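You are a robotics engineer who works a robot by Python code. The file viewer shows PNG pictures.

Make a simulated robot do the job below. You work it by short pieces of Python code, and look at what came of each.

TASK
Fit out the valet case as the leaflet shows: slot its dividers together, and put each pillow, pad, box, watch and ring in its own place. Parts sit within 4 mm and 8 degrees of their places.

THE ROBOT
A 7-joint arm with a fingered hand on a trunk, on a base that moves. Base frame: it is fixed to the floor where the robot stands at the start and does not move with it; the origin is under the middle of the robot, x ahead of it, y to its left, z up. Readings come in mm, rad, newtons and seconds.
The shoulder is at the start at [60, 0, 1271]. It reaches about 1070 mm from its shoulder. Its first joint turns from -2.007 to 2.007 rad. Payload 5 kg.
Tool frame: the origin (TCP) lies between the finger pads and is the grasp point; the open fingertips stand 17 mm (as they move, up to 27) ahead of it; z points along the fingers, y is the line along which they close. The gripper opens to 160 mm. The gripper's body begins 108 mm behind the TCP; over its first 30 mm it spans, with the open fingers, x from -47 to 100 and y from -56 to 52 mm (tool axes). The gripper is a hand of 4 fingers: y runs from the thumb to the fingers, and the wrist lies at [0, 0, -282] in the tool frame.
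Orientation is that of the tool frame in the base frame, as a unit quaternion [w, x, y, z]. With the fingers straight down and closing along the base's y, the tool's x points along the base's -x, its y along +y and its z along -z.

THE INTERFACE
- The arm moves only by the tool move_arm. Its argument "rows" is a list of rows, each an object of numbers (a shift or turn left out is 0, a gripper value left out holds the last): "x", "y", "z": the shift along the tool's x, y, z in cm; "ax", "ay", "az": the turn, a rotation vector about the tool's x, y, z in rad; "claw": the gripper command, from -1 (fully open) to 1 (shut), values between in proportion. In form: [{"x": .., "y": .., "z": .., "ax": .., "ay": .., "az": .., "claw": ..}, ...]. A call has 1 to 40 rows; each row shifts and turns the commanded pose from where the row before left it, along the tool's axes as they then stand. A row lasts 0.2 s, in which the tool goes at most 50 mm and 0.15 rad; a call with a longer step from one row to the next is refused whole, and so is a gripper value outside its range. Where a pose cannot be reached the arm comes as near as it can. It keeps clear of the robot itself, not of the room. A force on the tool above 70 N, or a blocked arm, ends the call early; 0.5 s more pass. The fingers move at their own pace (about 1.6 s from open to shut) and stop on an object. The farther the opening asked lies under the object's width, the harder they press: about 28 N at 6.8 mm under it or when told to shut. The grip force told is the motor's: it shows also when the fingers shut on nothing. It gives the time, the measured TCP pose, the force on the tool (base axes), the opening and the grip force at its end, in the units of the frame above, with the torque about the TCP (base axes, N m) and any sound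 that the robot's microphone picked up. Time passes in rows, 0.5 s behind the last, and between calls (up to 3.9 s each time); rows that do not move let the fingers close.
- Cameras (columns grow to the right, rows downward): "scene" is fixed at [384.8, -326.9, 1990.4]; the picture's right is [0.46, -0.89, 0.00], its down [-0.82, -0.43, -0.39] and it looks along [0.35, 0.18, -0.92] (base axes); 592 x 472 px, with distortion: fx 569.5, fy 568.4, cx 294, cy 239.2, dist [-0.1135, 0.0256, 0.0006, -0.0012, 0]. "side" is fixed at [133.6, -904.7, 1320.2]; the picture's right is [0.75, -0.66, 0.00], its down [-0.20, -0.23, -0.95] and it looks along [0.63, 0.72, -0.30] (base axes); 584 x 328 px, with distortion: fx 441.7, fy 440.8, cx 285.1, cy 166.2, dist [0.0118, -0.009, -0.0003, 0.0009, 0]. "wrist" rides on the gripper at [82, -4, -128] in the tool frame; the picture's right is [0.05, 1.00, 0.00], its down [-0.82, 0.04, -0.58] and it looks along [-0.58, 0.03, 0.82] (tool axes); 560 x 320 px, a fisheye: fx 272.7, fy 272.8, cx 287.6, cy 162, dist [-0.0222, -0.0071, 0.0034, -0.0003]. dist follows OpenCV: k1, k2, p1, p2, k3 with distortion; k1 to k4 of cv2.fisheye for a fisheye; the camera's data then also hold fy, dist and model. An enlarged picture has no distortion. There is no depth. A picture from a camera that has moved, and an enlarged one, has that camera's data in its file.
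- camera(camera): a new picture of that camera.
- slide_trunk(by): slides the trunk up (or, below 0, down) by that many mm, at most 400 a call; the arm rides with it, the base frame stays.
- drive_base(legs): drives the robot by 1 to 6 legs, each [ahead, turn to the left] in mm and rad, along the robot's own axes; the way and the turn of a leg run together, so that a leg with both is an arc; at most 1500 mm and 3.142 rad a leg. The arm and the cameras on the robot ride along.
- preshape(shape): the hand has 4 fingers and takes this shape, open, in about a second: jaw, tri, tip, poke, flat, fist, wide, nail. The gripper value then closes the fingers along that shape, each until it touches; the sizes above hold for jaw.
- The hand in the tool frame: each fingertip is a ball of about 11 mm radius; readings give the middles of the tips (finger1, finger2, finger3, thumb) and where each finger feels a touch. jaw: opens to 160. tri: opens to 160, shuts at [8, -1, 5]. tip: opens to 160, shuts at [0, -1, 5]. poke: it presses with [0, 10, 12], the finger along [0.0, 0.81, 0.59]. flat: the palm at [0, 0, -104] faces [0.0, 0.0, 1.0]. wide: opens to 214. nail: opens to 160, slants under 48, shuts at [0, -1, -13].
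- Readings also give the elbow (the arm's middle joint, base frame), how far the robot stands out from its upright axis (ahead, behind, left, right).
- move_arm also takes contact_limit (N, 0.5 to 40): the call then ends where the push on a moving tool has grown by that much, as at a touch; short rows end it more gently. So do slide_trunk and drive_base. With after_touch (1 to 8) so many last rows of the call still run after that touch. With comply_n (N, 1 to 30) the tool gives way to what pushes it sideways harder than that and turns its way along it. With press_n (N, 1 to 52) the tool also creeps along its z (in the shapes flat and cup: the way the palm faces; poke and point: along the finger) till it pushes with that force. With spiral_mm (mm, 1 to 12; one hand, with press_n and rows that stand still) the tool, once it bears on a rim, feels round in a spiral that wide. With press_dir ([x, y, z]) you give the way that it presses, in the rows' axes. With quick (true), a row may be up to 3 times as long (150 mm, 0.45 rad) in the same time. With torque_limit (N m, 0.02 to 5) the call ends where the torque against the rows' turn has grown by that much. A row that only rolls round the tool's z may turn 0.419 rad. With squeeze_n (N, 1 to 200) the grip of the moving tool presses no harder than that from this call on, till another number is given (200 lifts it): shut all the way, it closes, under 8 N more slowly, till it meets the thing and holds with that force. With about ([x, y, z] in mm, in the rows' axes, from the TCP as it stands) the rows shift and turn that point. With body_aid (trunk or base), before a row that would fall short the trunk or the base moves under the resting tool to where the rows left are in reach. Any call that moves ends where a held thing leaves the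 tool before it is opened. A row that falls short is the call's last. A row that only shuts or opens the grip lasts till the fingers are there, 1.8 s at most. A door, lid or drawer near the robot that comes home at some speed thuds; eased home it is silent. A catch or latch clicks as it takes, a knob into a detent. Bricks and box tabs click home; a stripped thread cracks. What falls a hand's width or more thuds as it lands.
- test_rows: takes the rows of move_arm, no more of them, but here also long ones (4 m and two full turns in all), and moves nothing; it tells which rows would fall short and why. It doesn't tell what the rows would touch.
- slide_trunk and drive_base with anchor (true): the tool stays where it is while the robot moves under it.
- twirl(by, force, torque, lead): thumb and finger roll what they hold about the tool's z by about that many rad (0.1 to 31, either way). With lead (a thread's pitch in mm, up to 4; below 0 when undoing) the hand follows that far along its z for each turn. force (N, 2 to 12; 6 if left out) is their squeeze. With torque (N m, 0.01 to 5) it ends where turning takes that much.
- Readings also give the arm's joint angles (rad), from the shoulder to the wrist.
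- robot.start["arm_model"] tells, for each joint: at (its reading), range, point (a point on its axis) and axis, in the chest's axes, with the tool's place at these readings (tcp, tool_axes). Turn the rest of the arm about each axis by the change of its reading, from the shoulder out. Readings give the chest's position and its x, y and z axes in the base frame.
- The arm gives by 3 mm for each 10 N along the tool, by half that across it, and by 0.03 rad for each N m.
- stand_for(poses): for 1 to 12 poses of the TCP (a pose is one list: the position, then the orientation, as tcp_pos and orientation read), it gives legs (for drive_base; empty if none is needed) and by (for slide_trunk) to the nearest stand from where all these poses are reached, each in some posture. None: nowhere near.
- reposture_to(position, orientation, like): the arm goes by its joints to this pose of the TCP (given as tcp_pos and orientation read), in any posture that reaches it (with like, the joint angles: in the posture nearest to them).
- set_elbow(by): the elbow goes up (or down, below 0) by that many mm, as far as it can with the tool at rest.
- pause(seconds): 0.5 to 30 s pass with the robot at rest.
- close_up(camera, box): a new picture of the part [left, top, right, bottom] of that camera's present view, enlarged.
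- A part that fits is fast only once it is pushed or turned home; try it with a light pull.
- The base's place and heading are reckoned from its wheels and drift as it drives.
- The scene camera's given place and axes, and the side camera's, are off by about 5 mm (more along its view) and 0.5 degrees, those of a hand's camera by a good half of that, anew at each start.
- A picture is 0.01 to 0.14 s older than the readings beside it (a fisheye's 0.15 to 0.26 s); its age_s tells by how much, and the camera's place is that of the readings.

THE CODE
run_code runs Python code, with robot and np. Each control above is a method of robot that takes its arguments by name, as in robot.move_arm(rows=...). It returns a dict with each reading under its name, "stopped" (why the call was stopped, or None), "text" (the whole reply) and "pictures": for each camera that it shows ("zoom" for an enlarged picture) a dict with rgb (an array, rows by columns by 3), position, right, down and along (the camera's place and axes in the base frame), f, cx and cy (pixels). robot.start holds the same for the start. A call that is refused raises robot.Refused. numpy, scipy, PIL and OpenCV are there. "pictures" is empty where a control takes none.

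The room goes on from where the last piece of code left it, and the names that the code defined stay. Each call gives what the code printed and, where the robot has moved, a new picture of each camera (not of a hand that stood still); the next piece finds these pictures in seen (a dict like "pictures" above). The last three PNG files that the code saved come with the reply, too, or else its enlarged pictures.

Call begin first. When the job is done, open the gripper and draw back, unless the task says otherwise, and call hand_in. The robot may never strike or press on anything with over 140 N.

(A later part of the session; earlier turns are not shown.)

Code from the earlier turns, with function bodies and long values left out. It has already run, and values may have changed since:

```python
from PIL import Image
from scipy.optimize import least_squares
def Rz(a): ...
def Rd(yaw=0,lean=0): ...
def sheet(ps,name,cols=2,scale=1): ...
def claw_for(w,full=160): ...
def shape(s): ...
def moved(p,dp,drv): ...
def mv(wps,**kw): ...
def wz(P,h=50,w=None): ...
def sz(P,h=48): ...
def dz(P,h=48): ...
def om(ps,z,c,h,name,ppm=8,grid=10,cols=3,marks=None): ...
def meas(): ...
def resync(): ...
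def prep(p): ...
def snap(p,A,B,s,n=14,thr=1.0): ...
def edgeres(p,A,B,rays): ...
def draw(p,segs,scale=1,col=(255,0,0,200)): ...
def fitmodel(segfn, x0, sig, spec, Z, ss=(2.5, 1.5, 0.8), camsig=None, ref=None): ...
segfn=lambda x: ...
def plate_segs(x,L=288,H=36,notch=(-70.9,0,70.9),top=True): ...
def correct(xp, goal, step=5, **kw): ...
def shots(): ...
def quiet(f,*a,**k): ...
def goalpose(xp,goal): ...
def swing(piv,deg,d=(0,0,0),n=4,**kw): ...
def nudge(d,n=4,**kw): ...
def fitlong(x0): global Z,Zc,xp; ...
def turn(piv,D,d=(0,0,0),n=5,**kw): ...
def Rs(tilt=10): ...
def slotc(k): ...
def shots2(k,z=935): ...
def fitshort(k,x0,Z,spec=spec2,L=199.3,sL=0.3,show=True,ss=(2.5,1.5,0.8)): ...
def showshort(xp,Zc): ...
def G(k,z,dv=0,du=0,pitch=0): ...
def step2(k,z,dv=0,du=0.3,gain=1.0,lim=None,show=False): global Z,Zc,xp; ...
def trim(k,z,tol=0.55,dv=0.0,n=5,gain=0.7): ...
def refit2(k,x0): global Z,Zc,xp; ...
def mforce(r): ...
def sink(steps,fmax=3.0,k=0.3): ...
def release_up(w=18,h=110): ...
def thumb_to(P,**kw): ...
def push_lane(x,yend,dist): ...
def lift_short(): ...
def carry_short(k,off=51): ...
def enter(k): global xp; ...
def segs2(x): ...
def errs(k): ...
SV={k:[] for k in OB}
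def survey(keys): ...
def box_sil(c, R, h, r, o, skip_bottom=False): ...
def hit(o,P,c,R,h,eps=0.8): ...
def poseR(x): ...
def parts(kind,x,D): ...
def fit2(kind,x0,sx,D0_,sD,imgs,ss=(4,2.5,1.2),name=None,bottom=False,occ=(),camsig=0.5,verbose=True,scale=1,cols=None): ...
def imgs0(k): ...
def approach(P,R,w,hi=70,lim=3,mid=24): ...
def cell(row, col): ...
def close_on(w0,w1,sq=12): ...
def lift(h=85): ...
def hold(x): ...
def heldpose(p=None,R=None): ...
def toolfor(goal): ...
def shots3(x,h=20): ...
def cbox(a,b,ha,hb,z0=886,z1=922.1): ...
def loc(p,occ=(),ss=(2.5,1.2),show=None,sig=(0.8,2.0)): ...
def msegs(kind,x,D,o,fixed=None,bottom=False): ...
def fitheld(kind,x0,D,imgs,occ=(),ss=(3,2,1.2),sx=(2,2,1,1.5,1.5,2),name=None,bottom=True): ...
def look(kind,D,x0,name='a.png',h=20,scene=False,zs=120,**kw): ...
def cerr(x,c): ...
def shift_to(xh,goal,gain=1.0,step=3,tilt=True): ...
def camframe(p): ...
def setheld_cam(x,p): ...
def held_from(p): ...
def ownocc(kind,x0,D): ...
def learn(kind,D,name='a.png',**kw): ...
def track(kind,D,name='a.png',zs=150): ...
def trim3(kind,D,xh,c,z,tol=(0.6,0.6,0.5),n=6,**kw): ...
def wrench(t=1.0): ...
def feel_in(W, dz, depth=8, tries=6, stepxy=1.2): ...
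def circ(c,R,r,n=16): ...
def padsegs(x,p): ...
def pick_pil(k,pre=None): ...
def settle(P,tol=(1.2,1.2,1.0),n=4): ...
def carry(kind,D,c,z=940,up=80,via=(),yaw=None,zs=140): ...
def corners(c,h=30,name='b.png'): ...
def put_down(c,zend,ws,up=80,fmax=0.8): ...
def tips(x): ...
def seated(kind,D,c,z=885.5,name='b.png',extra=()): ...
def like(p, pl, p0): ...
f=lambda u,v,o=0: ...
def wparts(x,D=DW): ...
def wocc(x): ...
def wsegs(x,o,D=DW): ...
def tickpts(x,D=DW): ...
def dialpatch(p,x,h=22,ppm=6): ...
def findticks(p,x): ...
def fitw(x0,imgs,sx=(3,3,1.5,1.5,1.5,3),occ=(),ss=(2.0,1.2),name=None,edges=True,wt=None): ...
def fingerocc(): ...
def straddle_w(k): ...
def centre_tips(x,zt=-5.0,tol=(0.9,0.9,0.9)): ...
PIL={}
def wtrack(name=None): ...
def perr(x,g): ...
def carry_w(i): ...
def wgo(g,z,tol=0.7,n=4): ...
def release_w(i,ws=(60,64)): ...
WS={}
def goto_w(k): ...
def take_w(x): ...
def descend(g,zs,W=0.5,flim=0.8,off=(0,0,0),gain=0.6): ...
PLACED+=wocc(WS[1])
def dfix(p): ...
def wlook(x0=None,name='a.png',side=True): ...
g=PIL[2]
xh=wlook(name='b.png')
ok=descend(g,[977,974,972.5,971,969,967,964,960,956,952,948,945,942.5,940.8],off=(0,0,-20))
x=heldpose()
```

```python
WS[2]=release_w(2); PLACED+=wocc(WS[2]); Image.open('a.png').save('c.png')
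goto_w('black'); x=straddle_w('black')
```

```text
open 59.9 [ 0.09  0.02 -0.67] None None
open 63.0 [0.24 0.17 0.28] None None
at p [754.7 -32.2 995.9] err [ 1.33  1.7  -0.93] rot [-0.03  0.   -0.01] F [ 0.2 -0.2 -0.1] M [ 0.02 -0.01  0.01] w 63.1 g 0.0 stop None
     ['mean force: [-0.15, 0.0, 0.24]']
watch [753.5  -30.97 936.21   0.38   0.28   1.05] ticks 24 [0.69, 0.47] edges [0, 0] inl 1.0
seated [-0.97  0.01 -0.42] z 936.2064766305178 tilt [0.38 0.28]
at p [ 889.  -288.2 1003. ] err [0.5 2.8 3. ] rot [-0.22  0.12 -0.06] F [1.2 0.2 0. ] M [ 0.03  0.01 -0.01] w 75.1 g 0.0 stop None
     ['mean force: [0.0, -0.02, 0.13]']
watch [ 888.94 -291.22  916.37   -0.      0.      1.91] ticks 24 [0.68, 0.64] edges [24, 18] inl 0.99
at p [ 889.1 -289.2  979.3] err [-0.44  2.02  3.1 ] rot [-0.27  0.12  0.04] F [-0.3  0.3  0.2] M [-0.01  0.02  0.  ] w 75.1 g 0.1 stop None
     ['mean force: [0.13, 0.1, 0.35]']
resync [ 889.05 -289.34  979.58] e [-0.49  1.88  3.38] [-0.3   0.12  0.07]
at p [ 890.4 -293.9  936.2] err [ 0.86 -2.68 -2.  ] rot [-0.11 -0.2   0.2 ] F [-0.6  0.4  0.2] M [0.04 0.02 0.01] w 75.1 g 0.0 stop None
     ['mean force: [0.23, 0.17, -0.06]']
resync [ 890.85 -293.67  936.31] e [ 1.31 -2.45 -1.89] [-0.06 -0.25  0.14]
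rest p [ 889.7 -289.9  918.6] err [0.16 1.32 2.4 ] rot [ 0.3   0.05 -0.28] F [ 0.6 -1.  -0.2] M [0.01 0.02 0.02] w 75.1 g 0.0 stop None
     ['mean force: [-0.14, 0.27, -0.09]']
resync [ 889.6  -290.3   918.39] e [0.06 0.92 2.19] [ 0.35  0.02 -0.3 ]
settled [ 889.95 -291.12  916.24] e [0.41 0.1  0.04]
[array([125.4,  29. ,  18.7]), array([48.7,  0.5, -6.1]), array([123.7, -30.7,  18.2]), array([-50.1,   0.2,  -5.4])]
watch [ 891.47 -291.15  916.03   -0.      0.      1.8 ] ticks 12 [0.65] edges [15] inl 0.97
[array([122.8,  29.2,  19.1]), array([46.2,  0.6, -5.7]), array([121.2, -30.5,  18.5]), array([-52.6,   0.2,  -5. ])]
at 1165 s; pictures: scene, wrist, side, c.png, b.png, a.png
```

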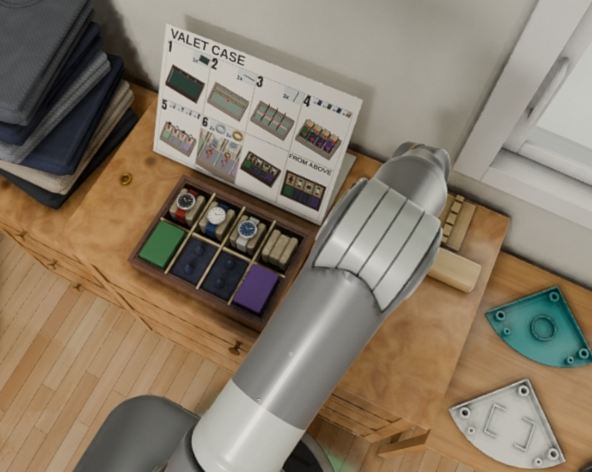

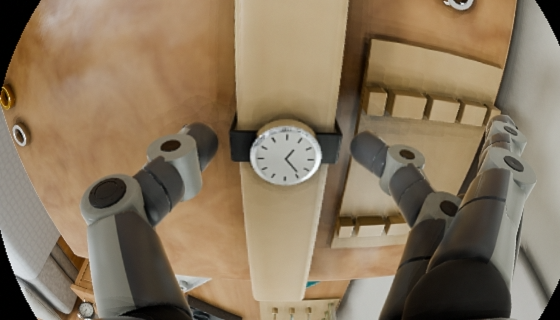

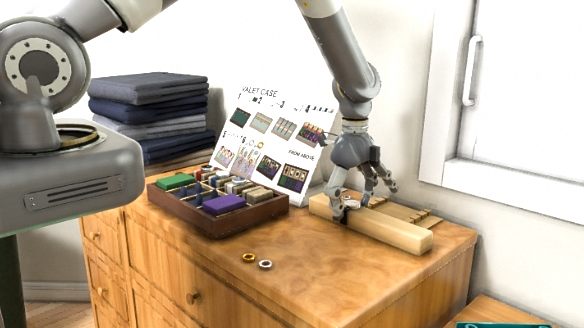

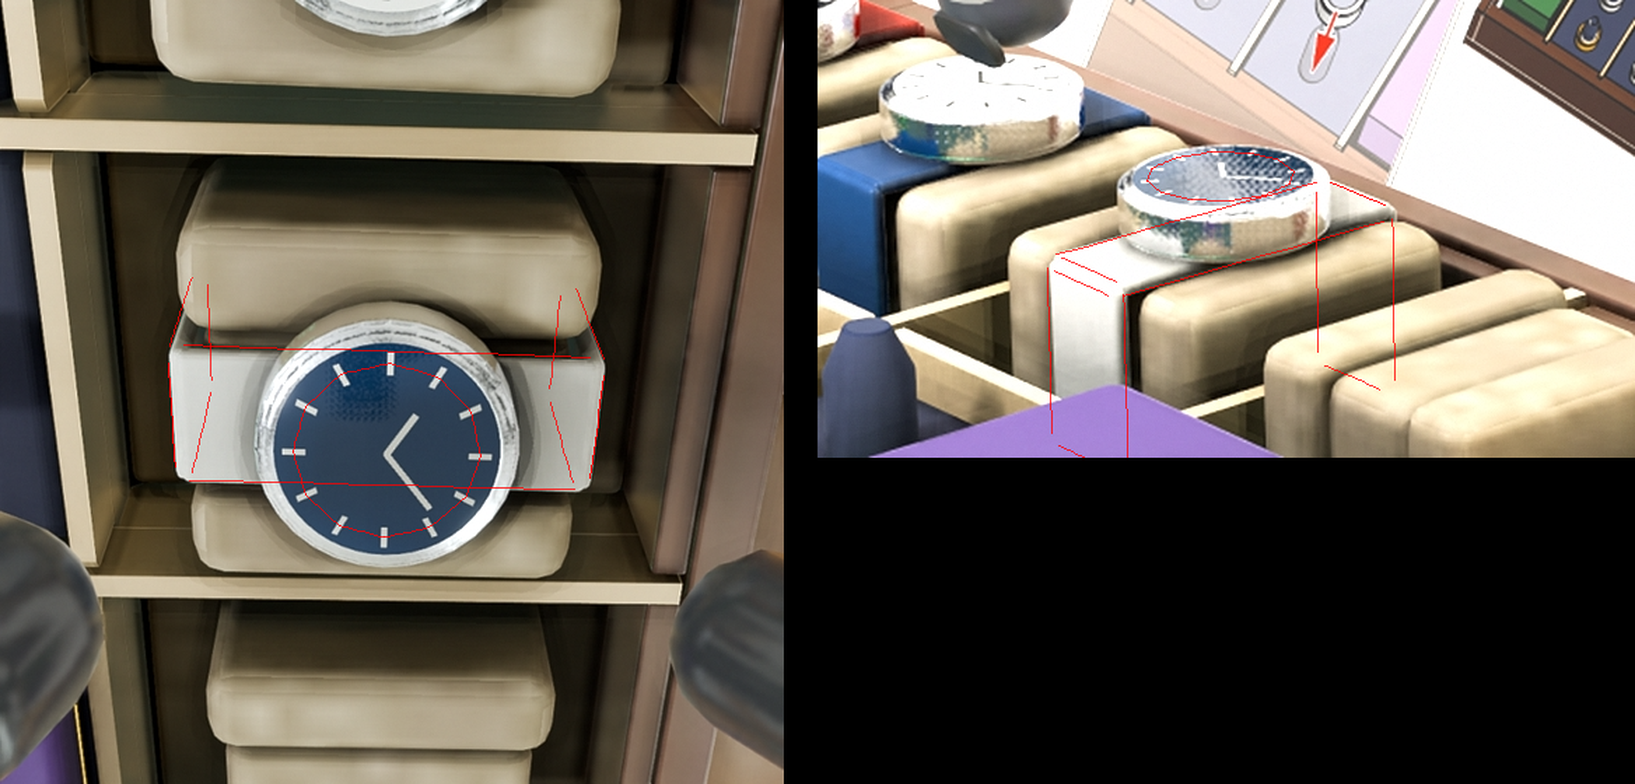

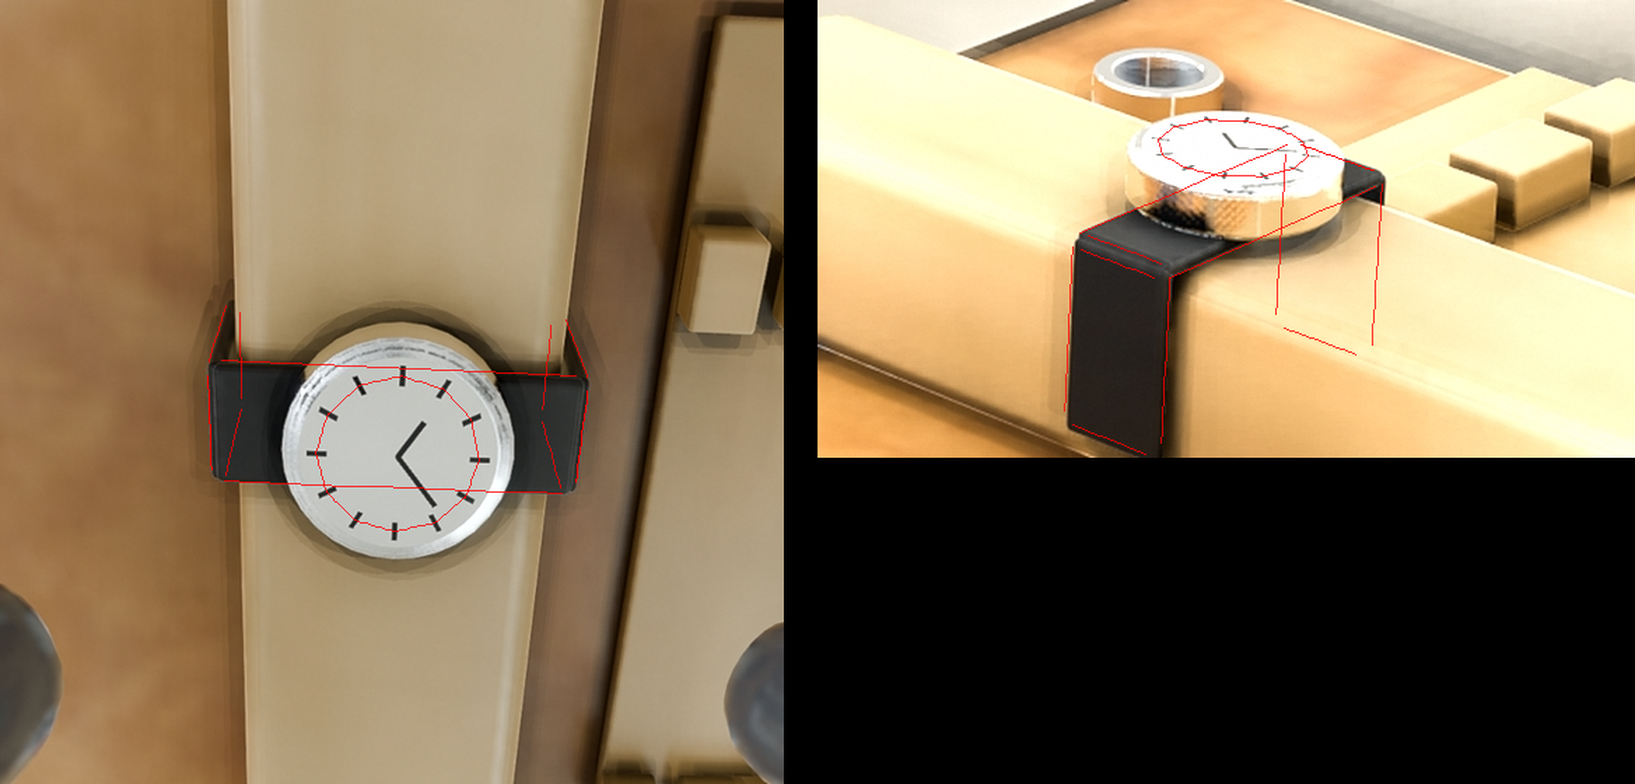

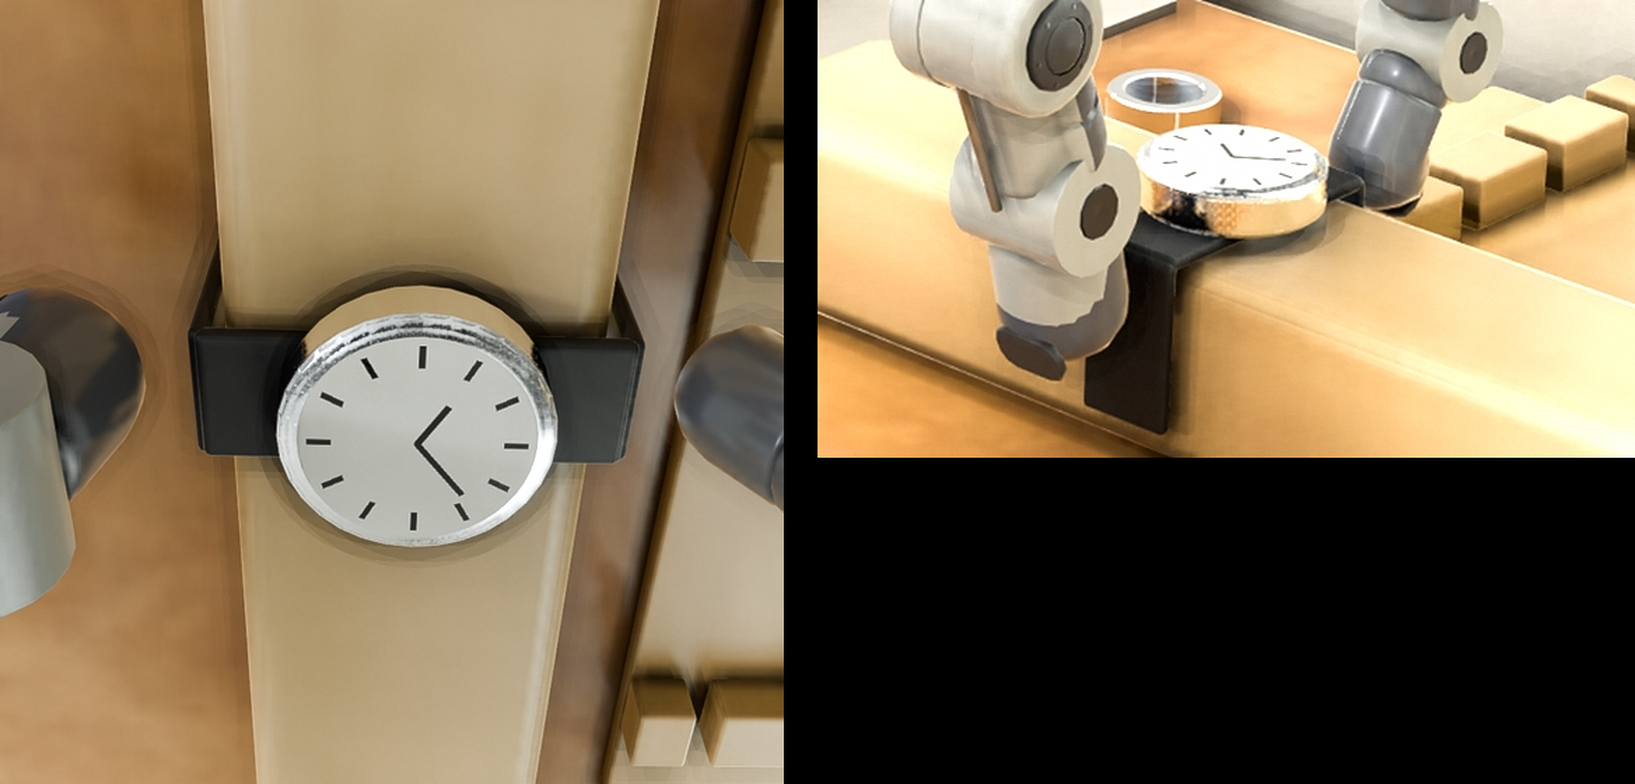

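```python
x[0]=890.1
if take_w(x): xh=carry_w(3)
```

```text
tip err [0.2  0.01 0.28]
grip p [ 891.5 -290.2  916.6] err [-0.4   0.72 -1.42] rot [-0.13 -0.21  0.02] F [-1.5 -0.4 -0.4] M [ 0.01 -0.02 -0.02] w 66.1 g 0.2 stop None
     ['mean force: [0.1, -0.11, -0.32]', "joints allow a turn about the tool's z of: [4.363, -3.142]"]
grip p [ 891.3 -290.2  916.5] err [-0.6   0.72 -1.52] rot [-0.13 -0.21  0.02] F [-1.4  0.   0.4] M [ 0.    0.03 -0.02] w 57.5 g 6.3 stop None
     ['mean force: [-0.97, 0.01, 0.07]', 'touch: [-, [-0.9, 30.2, 5.4], -, [0.8, -32.4, 4.0]]', "joints allow a turn about the tool's z of: [4.363, -3.142]"]
[[30.3, 96.4, 2.9], [0.1, 39.2, 6.1], [-30.3, 100.0, 2.7], [-0.4, -41.8, 4.4]]
watch [ 891.76 -291.75  915.92    0.1    -0.      1.91] ticks 12 [0.65] edges [4] inl 0.95
at p [ 892.5 -291.1  928.4] err [ 0.6  -0.18 -1.62] rot [-0.13 -0.21  0.02] F [-1.1  0.4 -0.7] M [ 0.    0.01 -0.02] w 57.5 g 6.4 stop None
     ['mean force: [-1.21, -0.06, -0.64]', 'touch: [-, [0.4, 30.3, 6.4], -, [-0.5, -32.0, 3.6]]']
watch [ 891.61 -292.18  927.46   -0.4    -0.54    1.66] ticks 24 [0.64, 0.65] edges [6, 4] inl 1.0
at p [ 891.3 -291.7  956. ] err [-0.6  -0.78 -2.02] rot [-0.13 -0.21  0.02] F [-0.1 -0.8 -1.2] M [-0.05 -0.02  0.  ] w 57.5 g 6.1 stop None
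     ['mean force: [0.16, -0.13, -0.49]', 'touch: [-, [0.2, 30.5, 5.9], -, [0.4, -32.7, 3.9]]']
at p [ 891.9 -290.2 1008.1] err [-0.    0.72 -1.92] rot [-0.13 -0.21  0.02] F [ 0.2 -0.3  0.3] M [ 0.   -0.02 -0.02] w 57.5 g 6.7 stop None
     ['mean force: [-0.04, 0.0, -0.74]', 'touch: [-, [-0.1, 29.7, 6.3], -, [0.1, -31.8, 2.9]]']
at p [ 757.6 -102.9  980.7] err [ 0.09 -0.24 -2.47] rot [0.12 0.02 0.06] F [-0.5  0.1 -0.8] M [0.02 0.02 0.  ] w 57.5 g 6.5 stop None
     ['mean force: [0.07, -0.06, -0.58]', 'touch: [-, [-0.2, 29.7, 5.9], -, [0.3, -32.8, 4.3]]']
resync [ 757.45 -103.73  980.67] e [-0.06 -1.07 -2.5 ] [ 0.04 -0.14  0.07]
loc [-0.51  1.22 -0.3  -0.5   0.99 -0.9 ] n 70 inl 0.94
watch [ 756.29 -103.06  979.15    0.21    0.41    1.14] ticks 24 [0.66, 0.56] edges [10, 17] inl 0.94
err [-0.56  0.08 -0.02]
at 1182 s; pictures: scene, wrist, side, b.png, a.png
```

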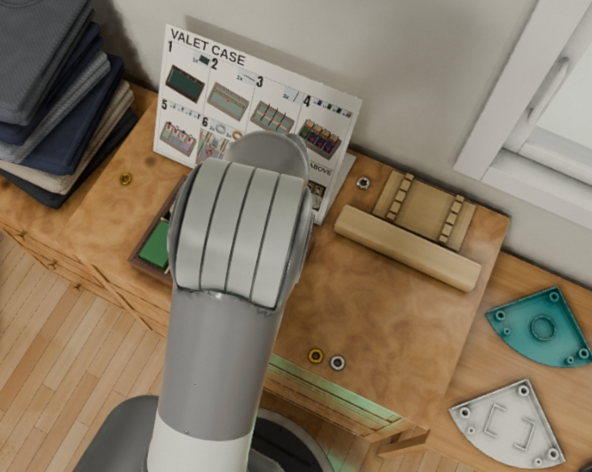

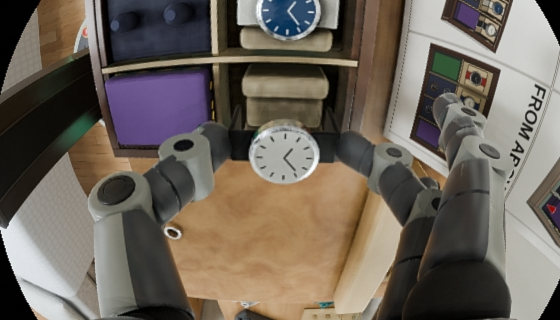

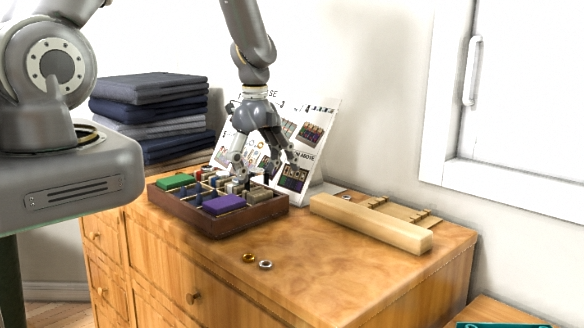

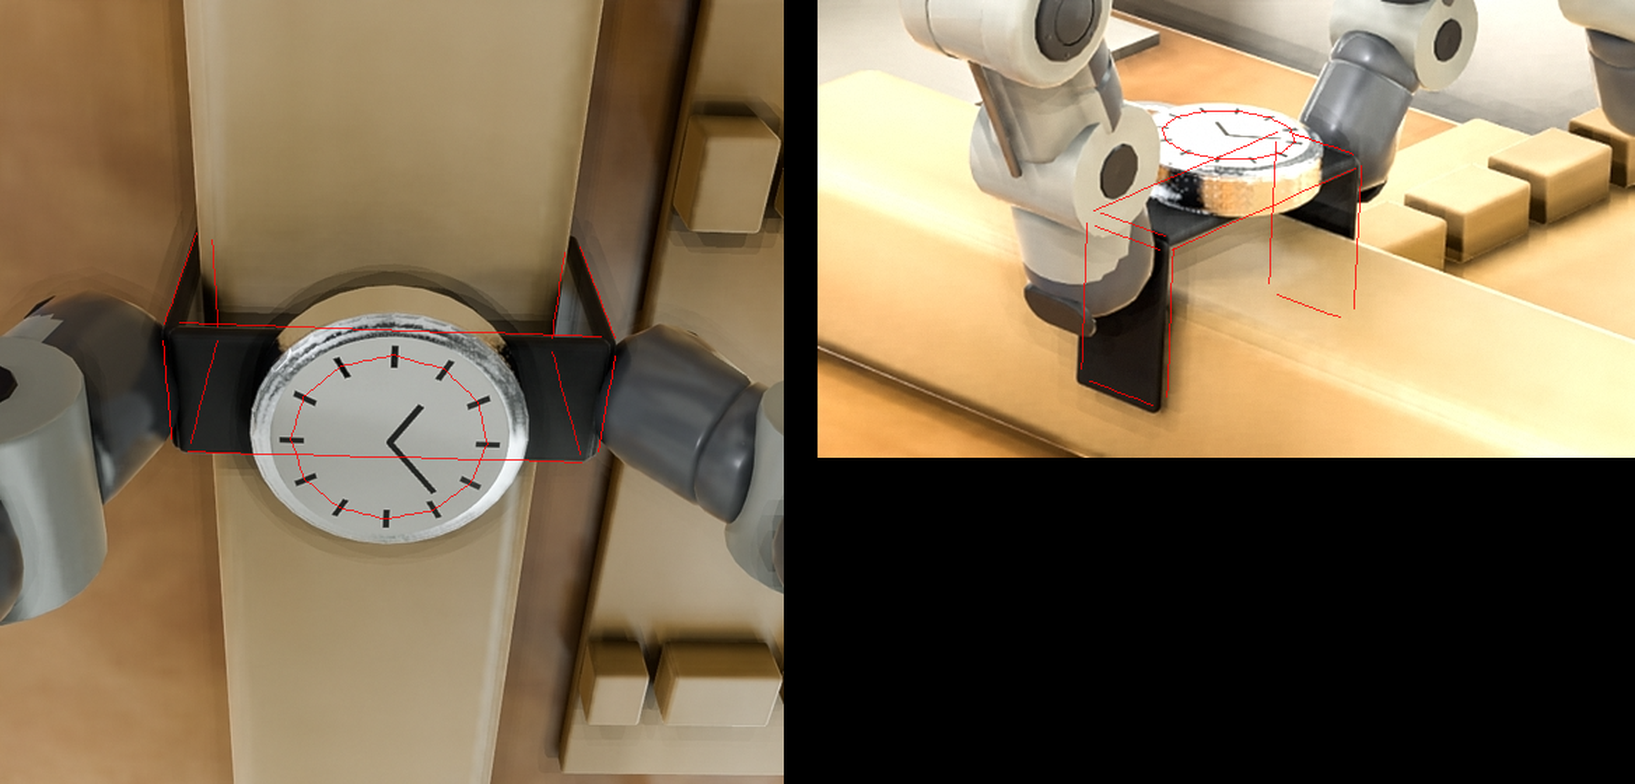

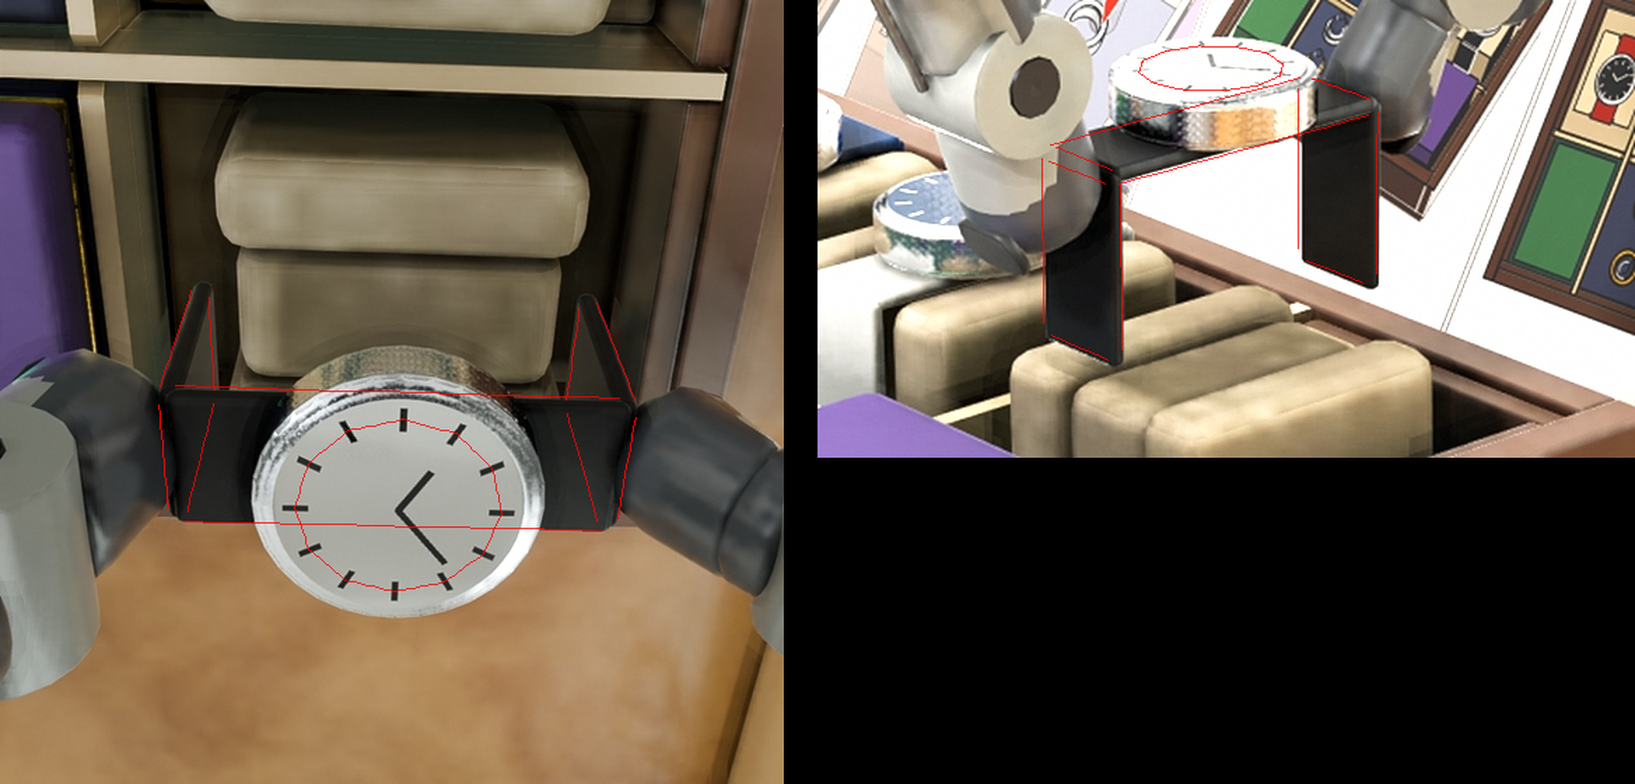

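```python
hold(xh); g=PIL[3]
ok=descend(g,[976,974,972.5,971,969,967,964,960,956,952,949,947,945.3],off=(0,0,-20)); print(ok)
x=heldpose(); sheet([wz(x[:3]-np.array([0,0,5]),85),dz(x[:3]-np.array([10,0,10]),28)],'a.png',2,1.4)
```

```text
z 975.6 e [-0.5 -0.4] F [ 0.   0.3 -0.2]
z 974.1 e [-0.7  1.2] F [ 0.  -0.1 -0.3]
z 972.6 e [1.5 0.1] F [-0.  -0.1  0.1]
z 971.2 e [ 0.9 -0.1] F [-0.  -0.1 -0.1]
z 969.8 e [-0.1  0. ] F [ 0.2  0.4 -0. ]
z 966.3 e [ 1.5 -0.3] F [ 0.1 -0.2  0.3]
z 964.5 e [-1.8  0.6] F [0.1 0.  0.1]
z 960.5 e [-1.5 -0.1] F [0.3 0.1 0.2]
z 956.1 e [ 0.1 -0.8] F [-0.1 -0.  -0.2]
z 951.5 e [-0. -1.] F [-0.8  0.3  0.1]
z 948.3 e [0.3 0.8] F [-1.2 -0.2  0.4]
z 946.9 e [0.  0.5] F [-0.2 -0.2  0. ]
z 945.6 e [-0.  -0.4] F [-0.9  0.3  0.3]
True
at 1200 s; pictures: scene, wrist, side, a.png
```

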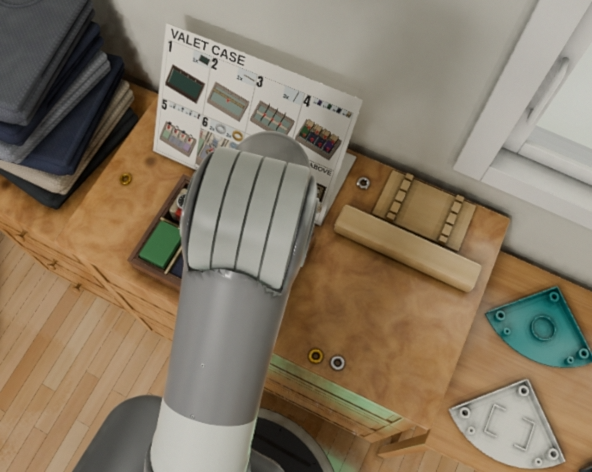

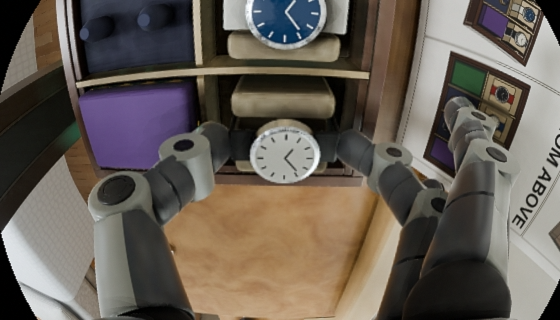

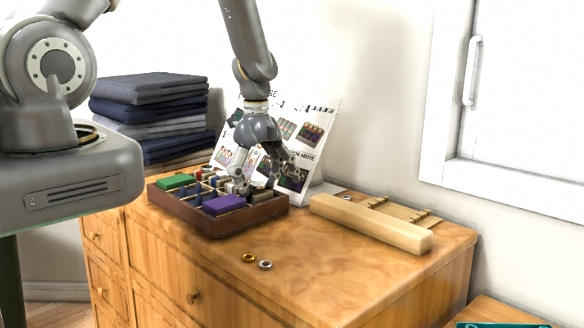

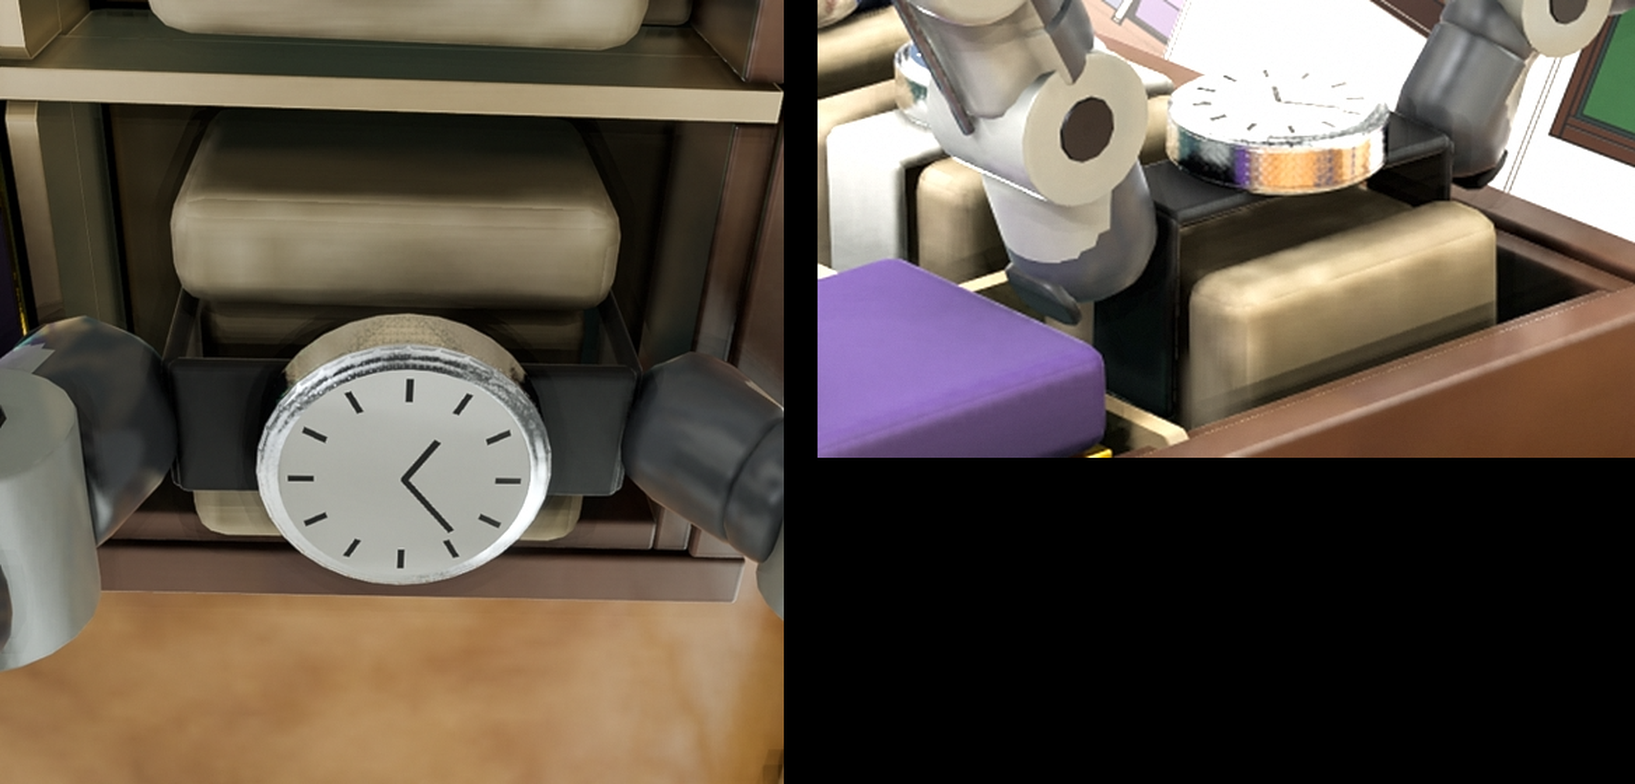

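```python
WS[3]=release_w(3); PLACED+=wocc(WS[3])
sheet(SV['rs1']+SV['rg1']+SV['rs2']+SV['rg2'],'b.png',2)
```

```text
open 59.8 [-0.76  0.08 -0.12] [None, None, None, [0.0, -31.9, 6.1]] None
open 64.0 [-0.34 -0.1  -0.06] None None
at p [ 759.7 -103.8  999.7] err [ 1.62  0.35 -2.14] rot [ 0.07  0.16 -0.01] F [0.3 1.2 0.2] M [0.   0.   0.01] w 64.0 g 0.1 stop None
     ['mean force: [0.24, 0.07, -0.09]']
watch [ 757.84 -103.93  936.53    0.13    0.01    1.57] ticks 24 [0.69, 0.61] edges [0, 0] inl 0.99
seated [ 0.98 -0.84  0.41] z 936.5288614094897 tilt [0.13 0.01]
at 1205 s; pictures: scene, wrist, side, a.png, b.png
```

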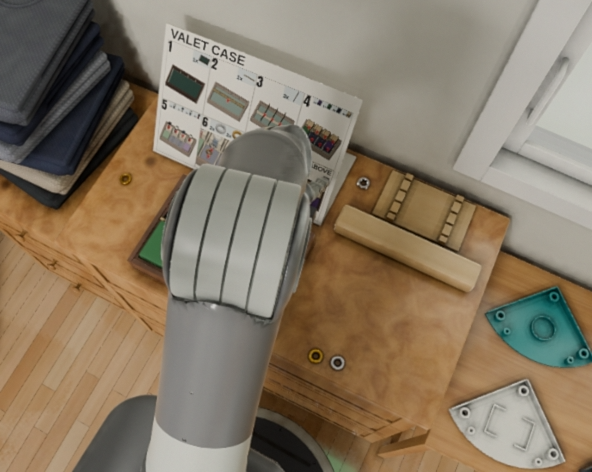

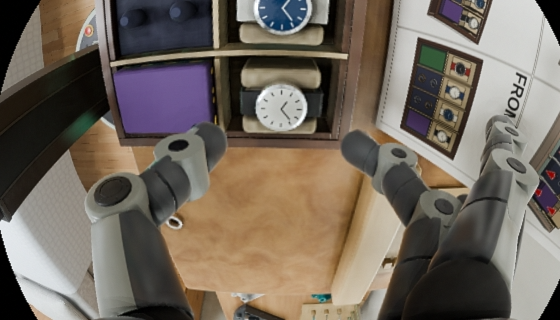

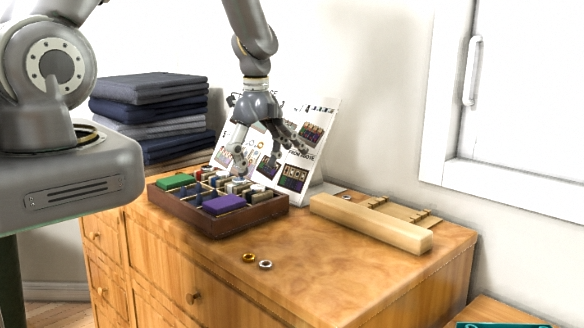

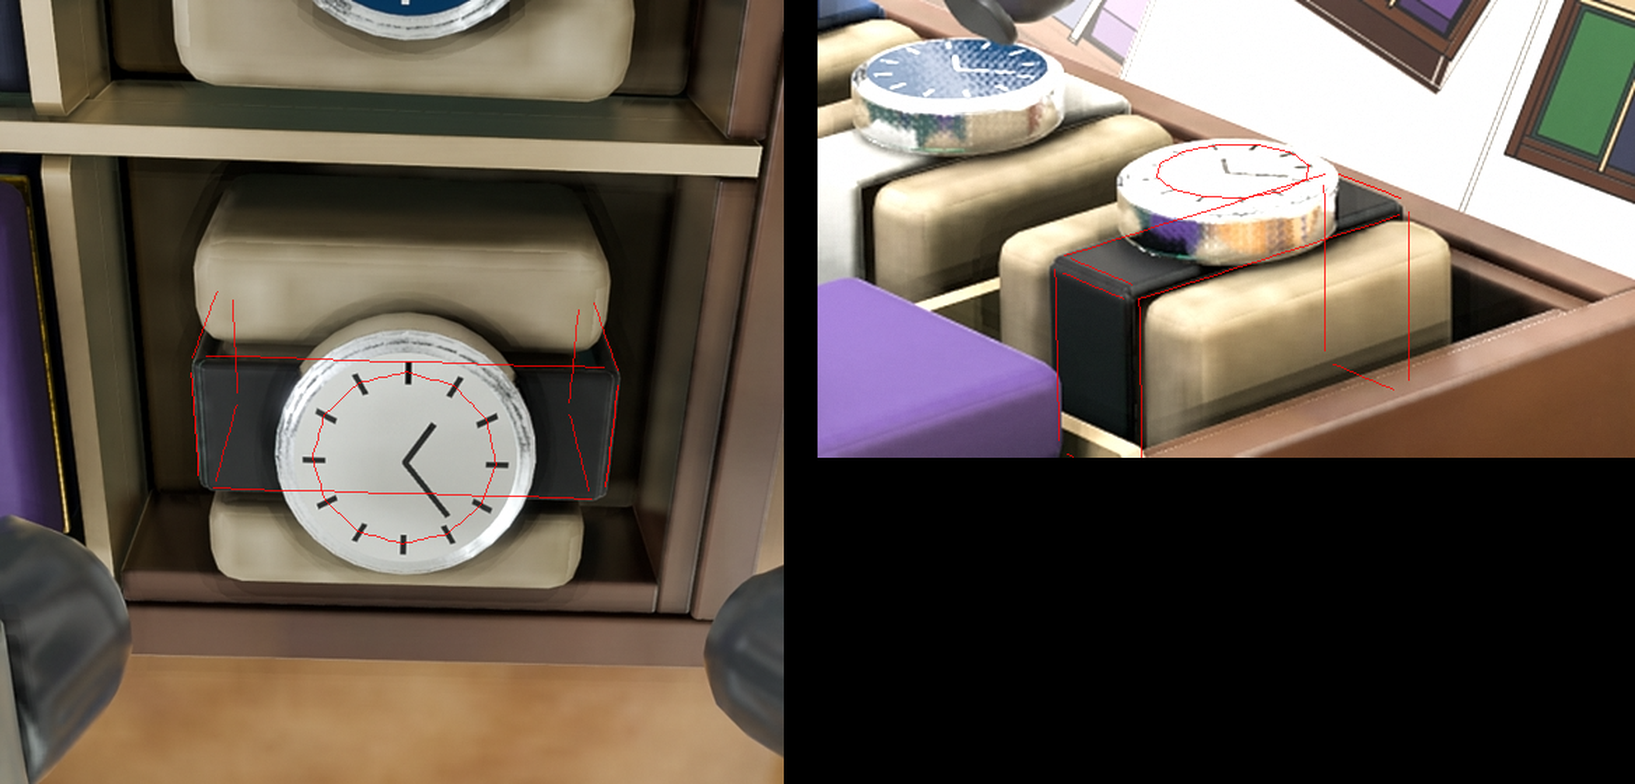

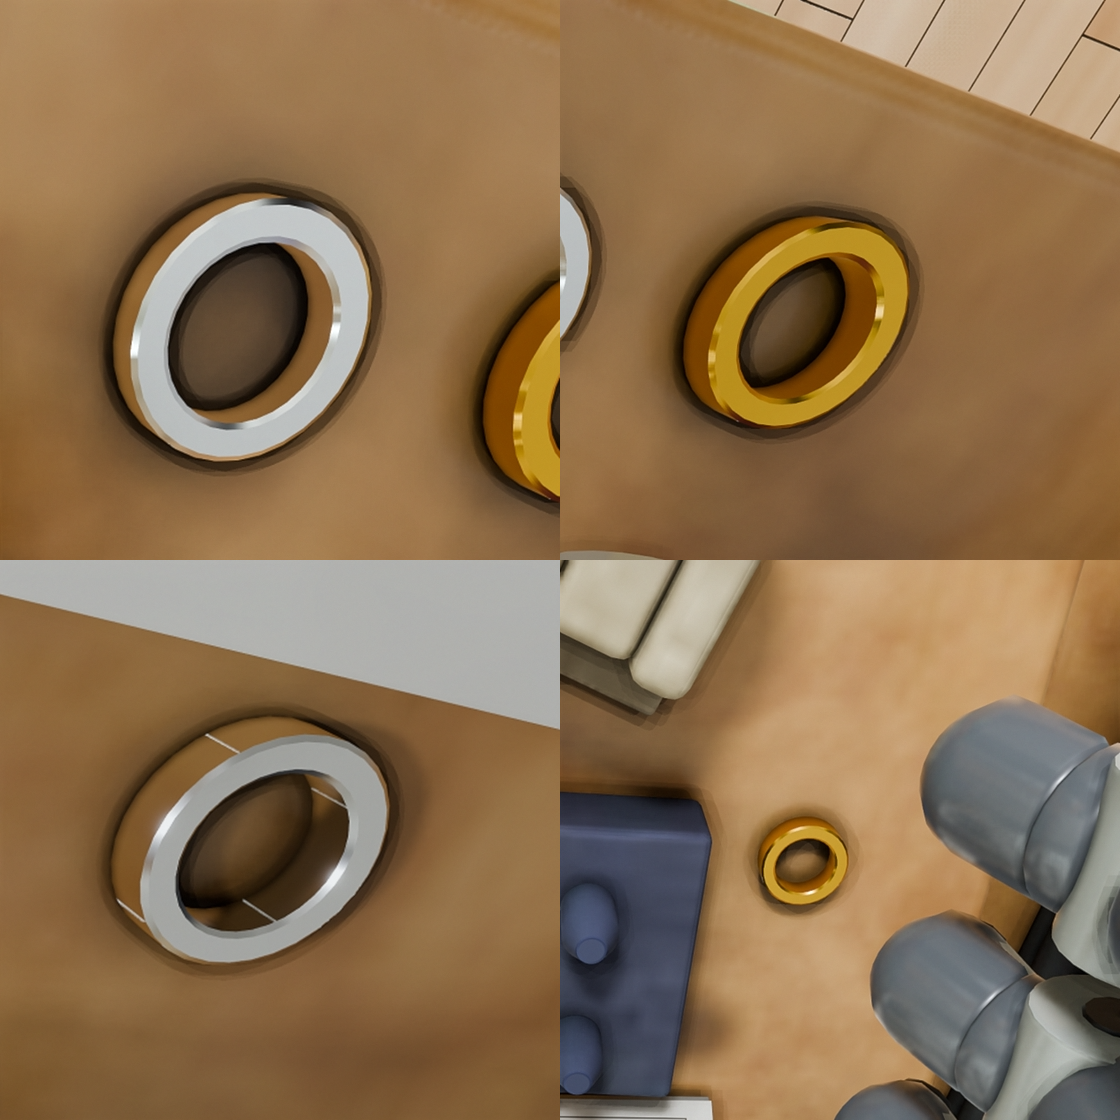

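```python
RG={'rs1':np.array([613,-308,881.]),'rg1':np.array([606,-265,881.]),'rs2':np.array([999,-184,881.]),'rg2':np.array([757,290,881.])}
SD={k:dz(RG[k]-np.array([0,0,4]),12) for k in RG}; SS={k:sz(RG[k],12) for k in RG}
sheet([SD[k] for k in RG],'a.png',2,1.3)
out=[]
for k in RG: out+=om([SV[k][0],SS[k]],881,RG[k],20,None,ppm=10,grid=5)
sheet(out,'b.png',4)
```

```text
at 1205 s; pictures: a.png, b.png
```

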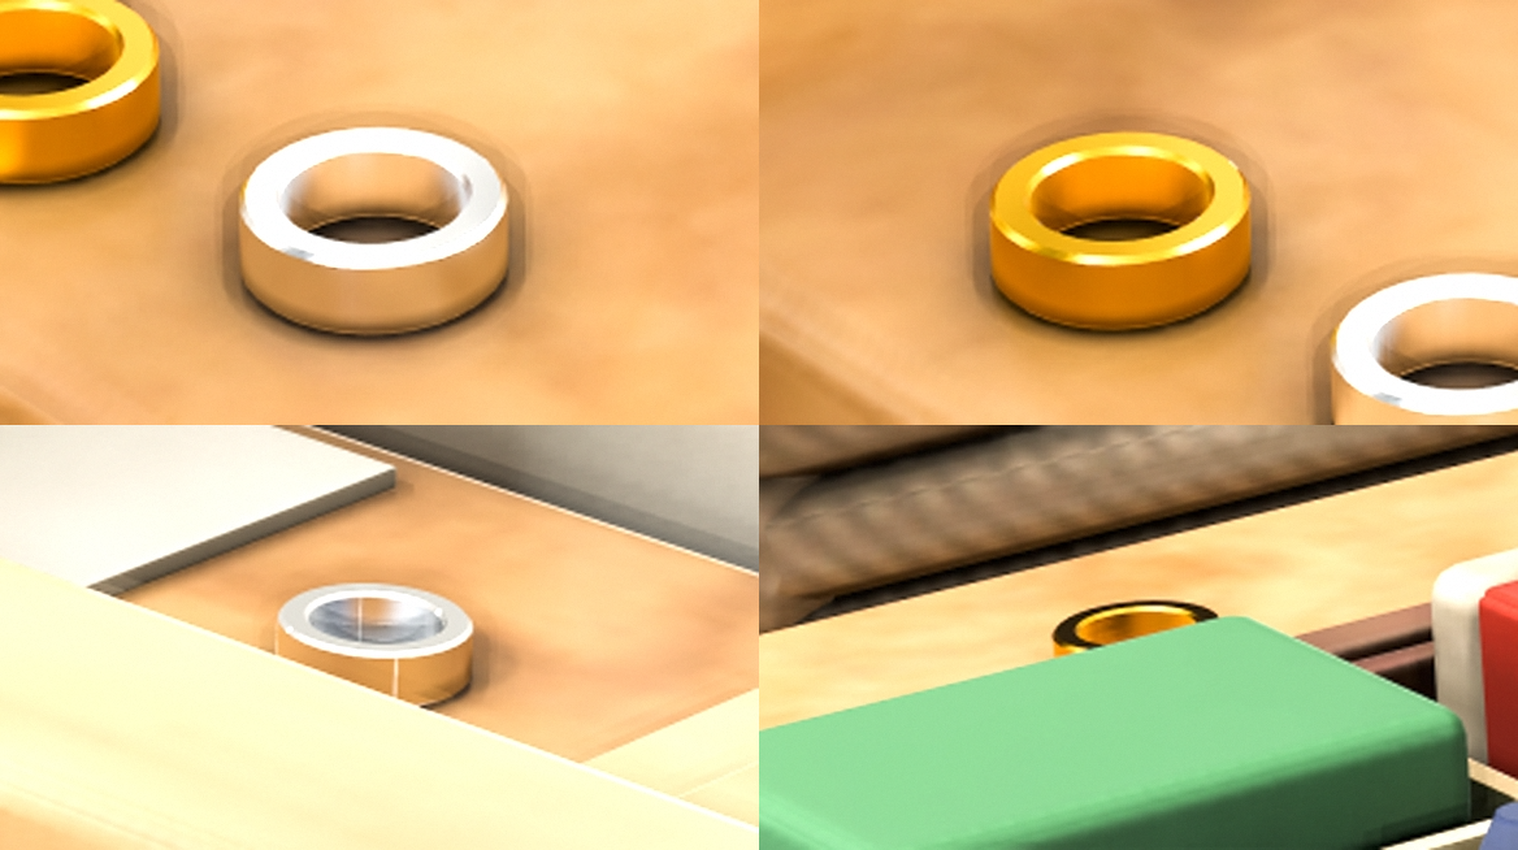

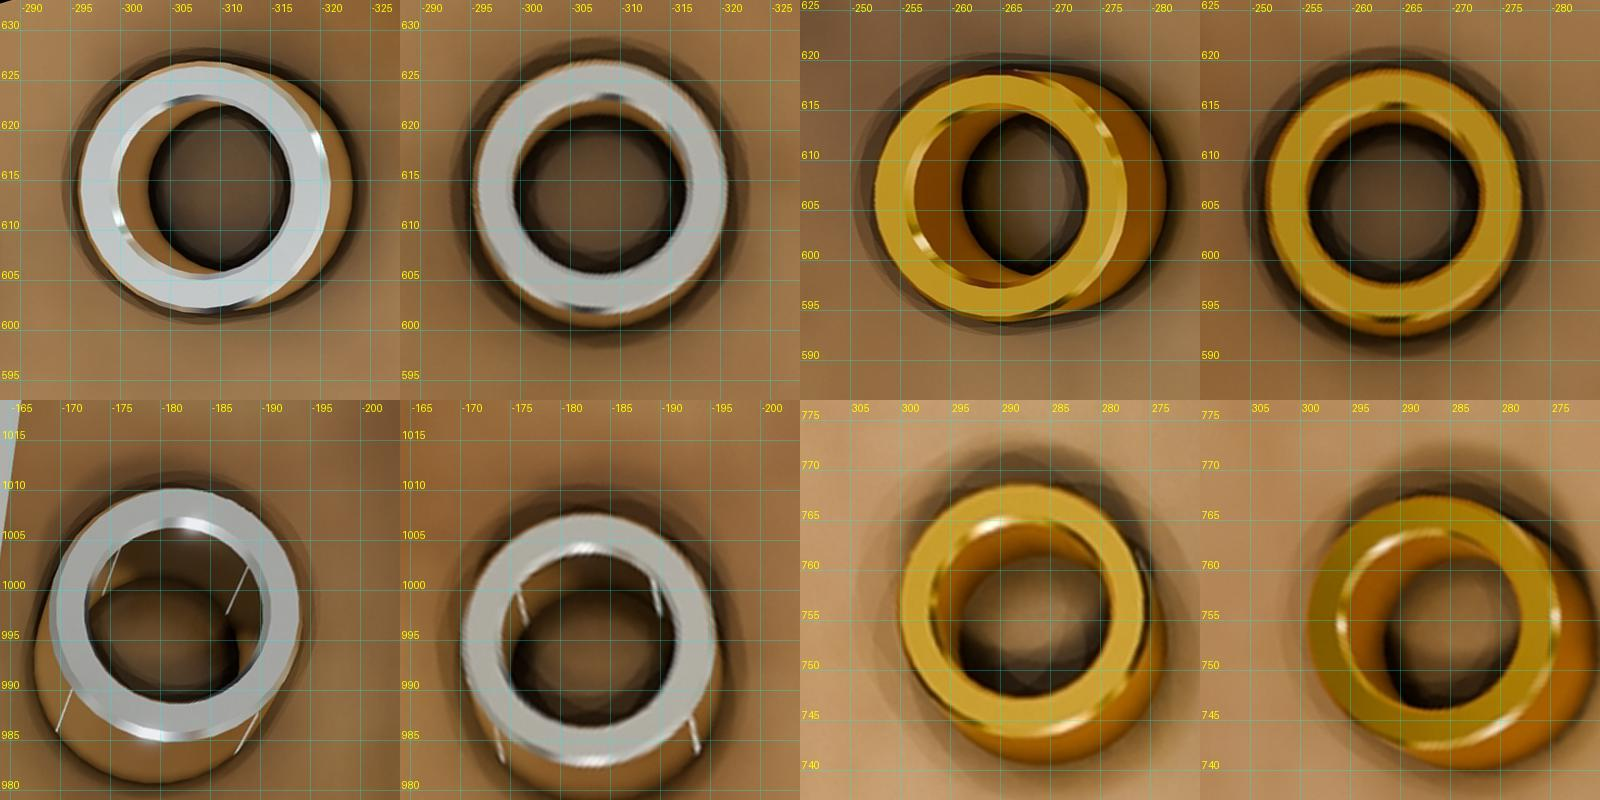

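```python
RG={'rs1':np.array([614.3,-308.4,881.]),'rg1':np.array([606.4,-264.8,881.]),'rs2':np.array([996.5,-182,881.]),'rg2':np.array([755.5,287.3,881.])}
def fitring(p,c0,R=np.eye(3),occ=(),ss=(2.0,1.2,0.8)):
    prep(p); x=np.zeros(2); ed=[]
    def rs(x):
        d=R@np.array([x[0],x[1],0]); return np.concatenate([edgeres(p,A+d,B+d,ra)/0.3 for A,B,ra in ed]+[x/3])
    for s in ss:
        ed.clear(); d=R@np.array([x[0],x[1],0]); v=np.array(c0)-p['position']; v=v-R[:,2]*(v@R[:,2]); v/=np.linalg.norm(v)
        for r,sg in((12.5,1),(8.7,-1)):
            for A,B in circ(np.array(c0)-R[:,2]*0.4,R,r/np.cos(np.pi/24)*0.997,24):
                if sg*(((A+B)/2-c0)@v)/r<-0.15: continue
                if any(hit(p['position'],q+d,c_,R_,h) for c_,R_,h,_ in occ for q in(A,B)): continue
                ra=snap(p,A+d,B+d,s,n=2,thr=2)
                if len(ra): ed.append((A,B,ra))
        x=least_squares(rs,x,loss='cauchy',f_scale=1.2).x
    r=rs(x)[:-2]; c1=np.array(c0)+R@np.array([x[0],x[1],0]); print('ring',c1,'n',len(r),'inl',round(float((abs(r)<1.3).mean()),2)); return c1
def rsegs(c,R=np.eye(3),h=8.5): return circ(c,R,12.6,24)+circ(c,R,8.65,24)+circ(np.array(c)-R[:,2]*h,R,12.6,24)
mv([((700,-200,1010),Rd(-95,1.5))]); shape('jaw')
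k='rs1'; P=RG[k]; Rg=Rz(-10)@Rd(-90,1.5)
mv([((P[0],P[1],960),Rg)],claw=claw_for(38)); resync()
mv([((P[0],P[1],915),Rg,10)]); resync()
w=wz(P,45); c1=fitring(w,P); sheet([draw(w,rsegs(c1)),dz(P+np.array([0,0,12]),30)],'a.png',2,1.4)
```

```text
at p [ 700.4 -199.8 1009.3] err [ 0.4  0.2 -0.7] rot [-0.47  0.14  0.13] F [ 0.2 -0.1 -0.2] M [ 0.    0.   -0.01] w 64.0 g 0.0 stop None
     ['mean force: [0.04, -0.24, 0.18]']
jaw 159.5 [[30.0, 92.0, 6.1], [0.1, 87.7, 6.9], [-29.5, 91.7, 6.4], [0.5, -89.1, 6.5]]
at p [ 615.9 -309.   959.2] err [ 1.6 -0.6 -0.8] rot [-0.19  0.05  0.09] F [-0.5 -1.1  0.1] M [ 0.   -0.02  0.  ] w 44.3 g 0.0 stop None
     ['mean force: [-0.02, 0.05, -0.04]']
resync [ 615.54 -309.81  960.21] e [ 1.24 -1.41  0.21] [-0.16  0.02  0.07]
at p [ 615.7 -306.6  916. ] err [1.4 1.8 1. ] rot [-0.19  0.05  0.18] F [-0.1  0.2  0.1] M [0.02 0.   0.01] w 38.6 g 0.0 stop None
     ['mean force: [0.1, -0.15, -0.06]']
resync [ 615.33 -307.09  915.72] e [1.03 1.31 0.72] [-0.21  0.02  0.09]
ring [ 614.12 -307.8   881.  ] n 52 inl 0.98
at 1213 s; pictures: scene, wrist, side, a.png
```

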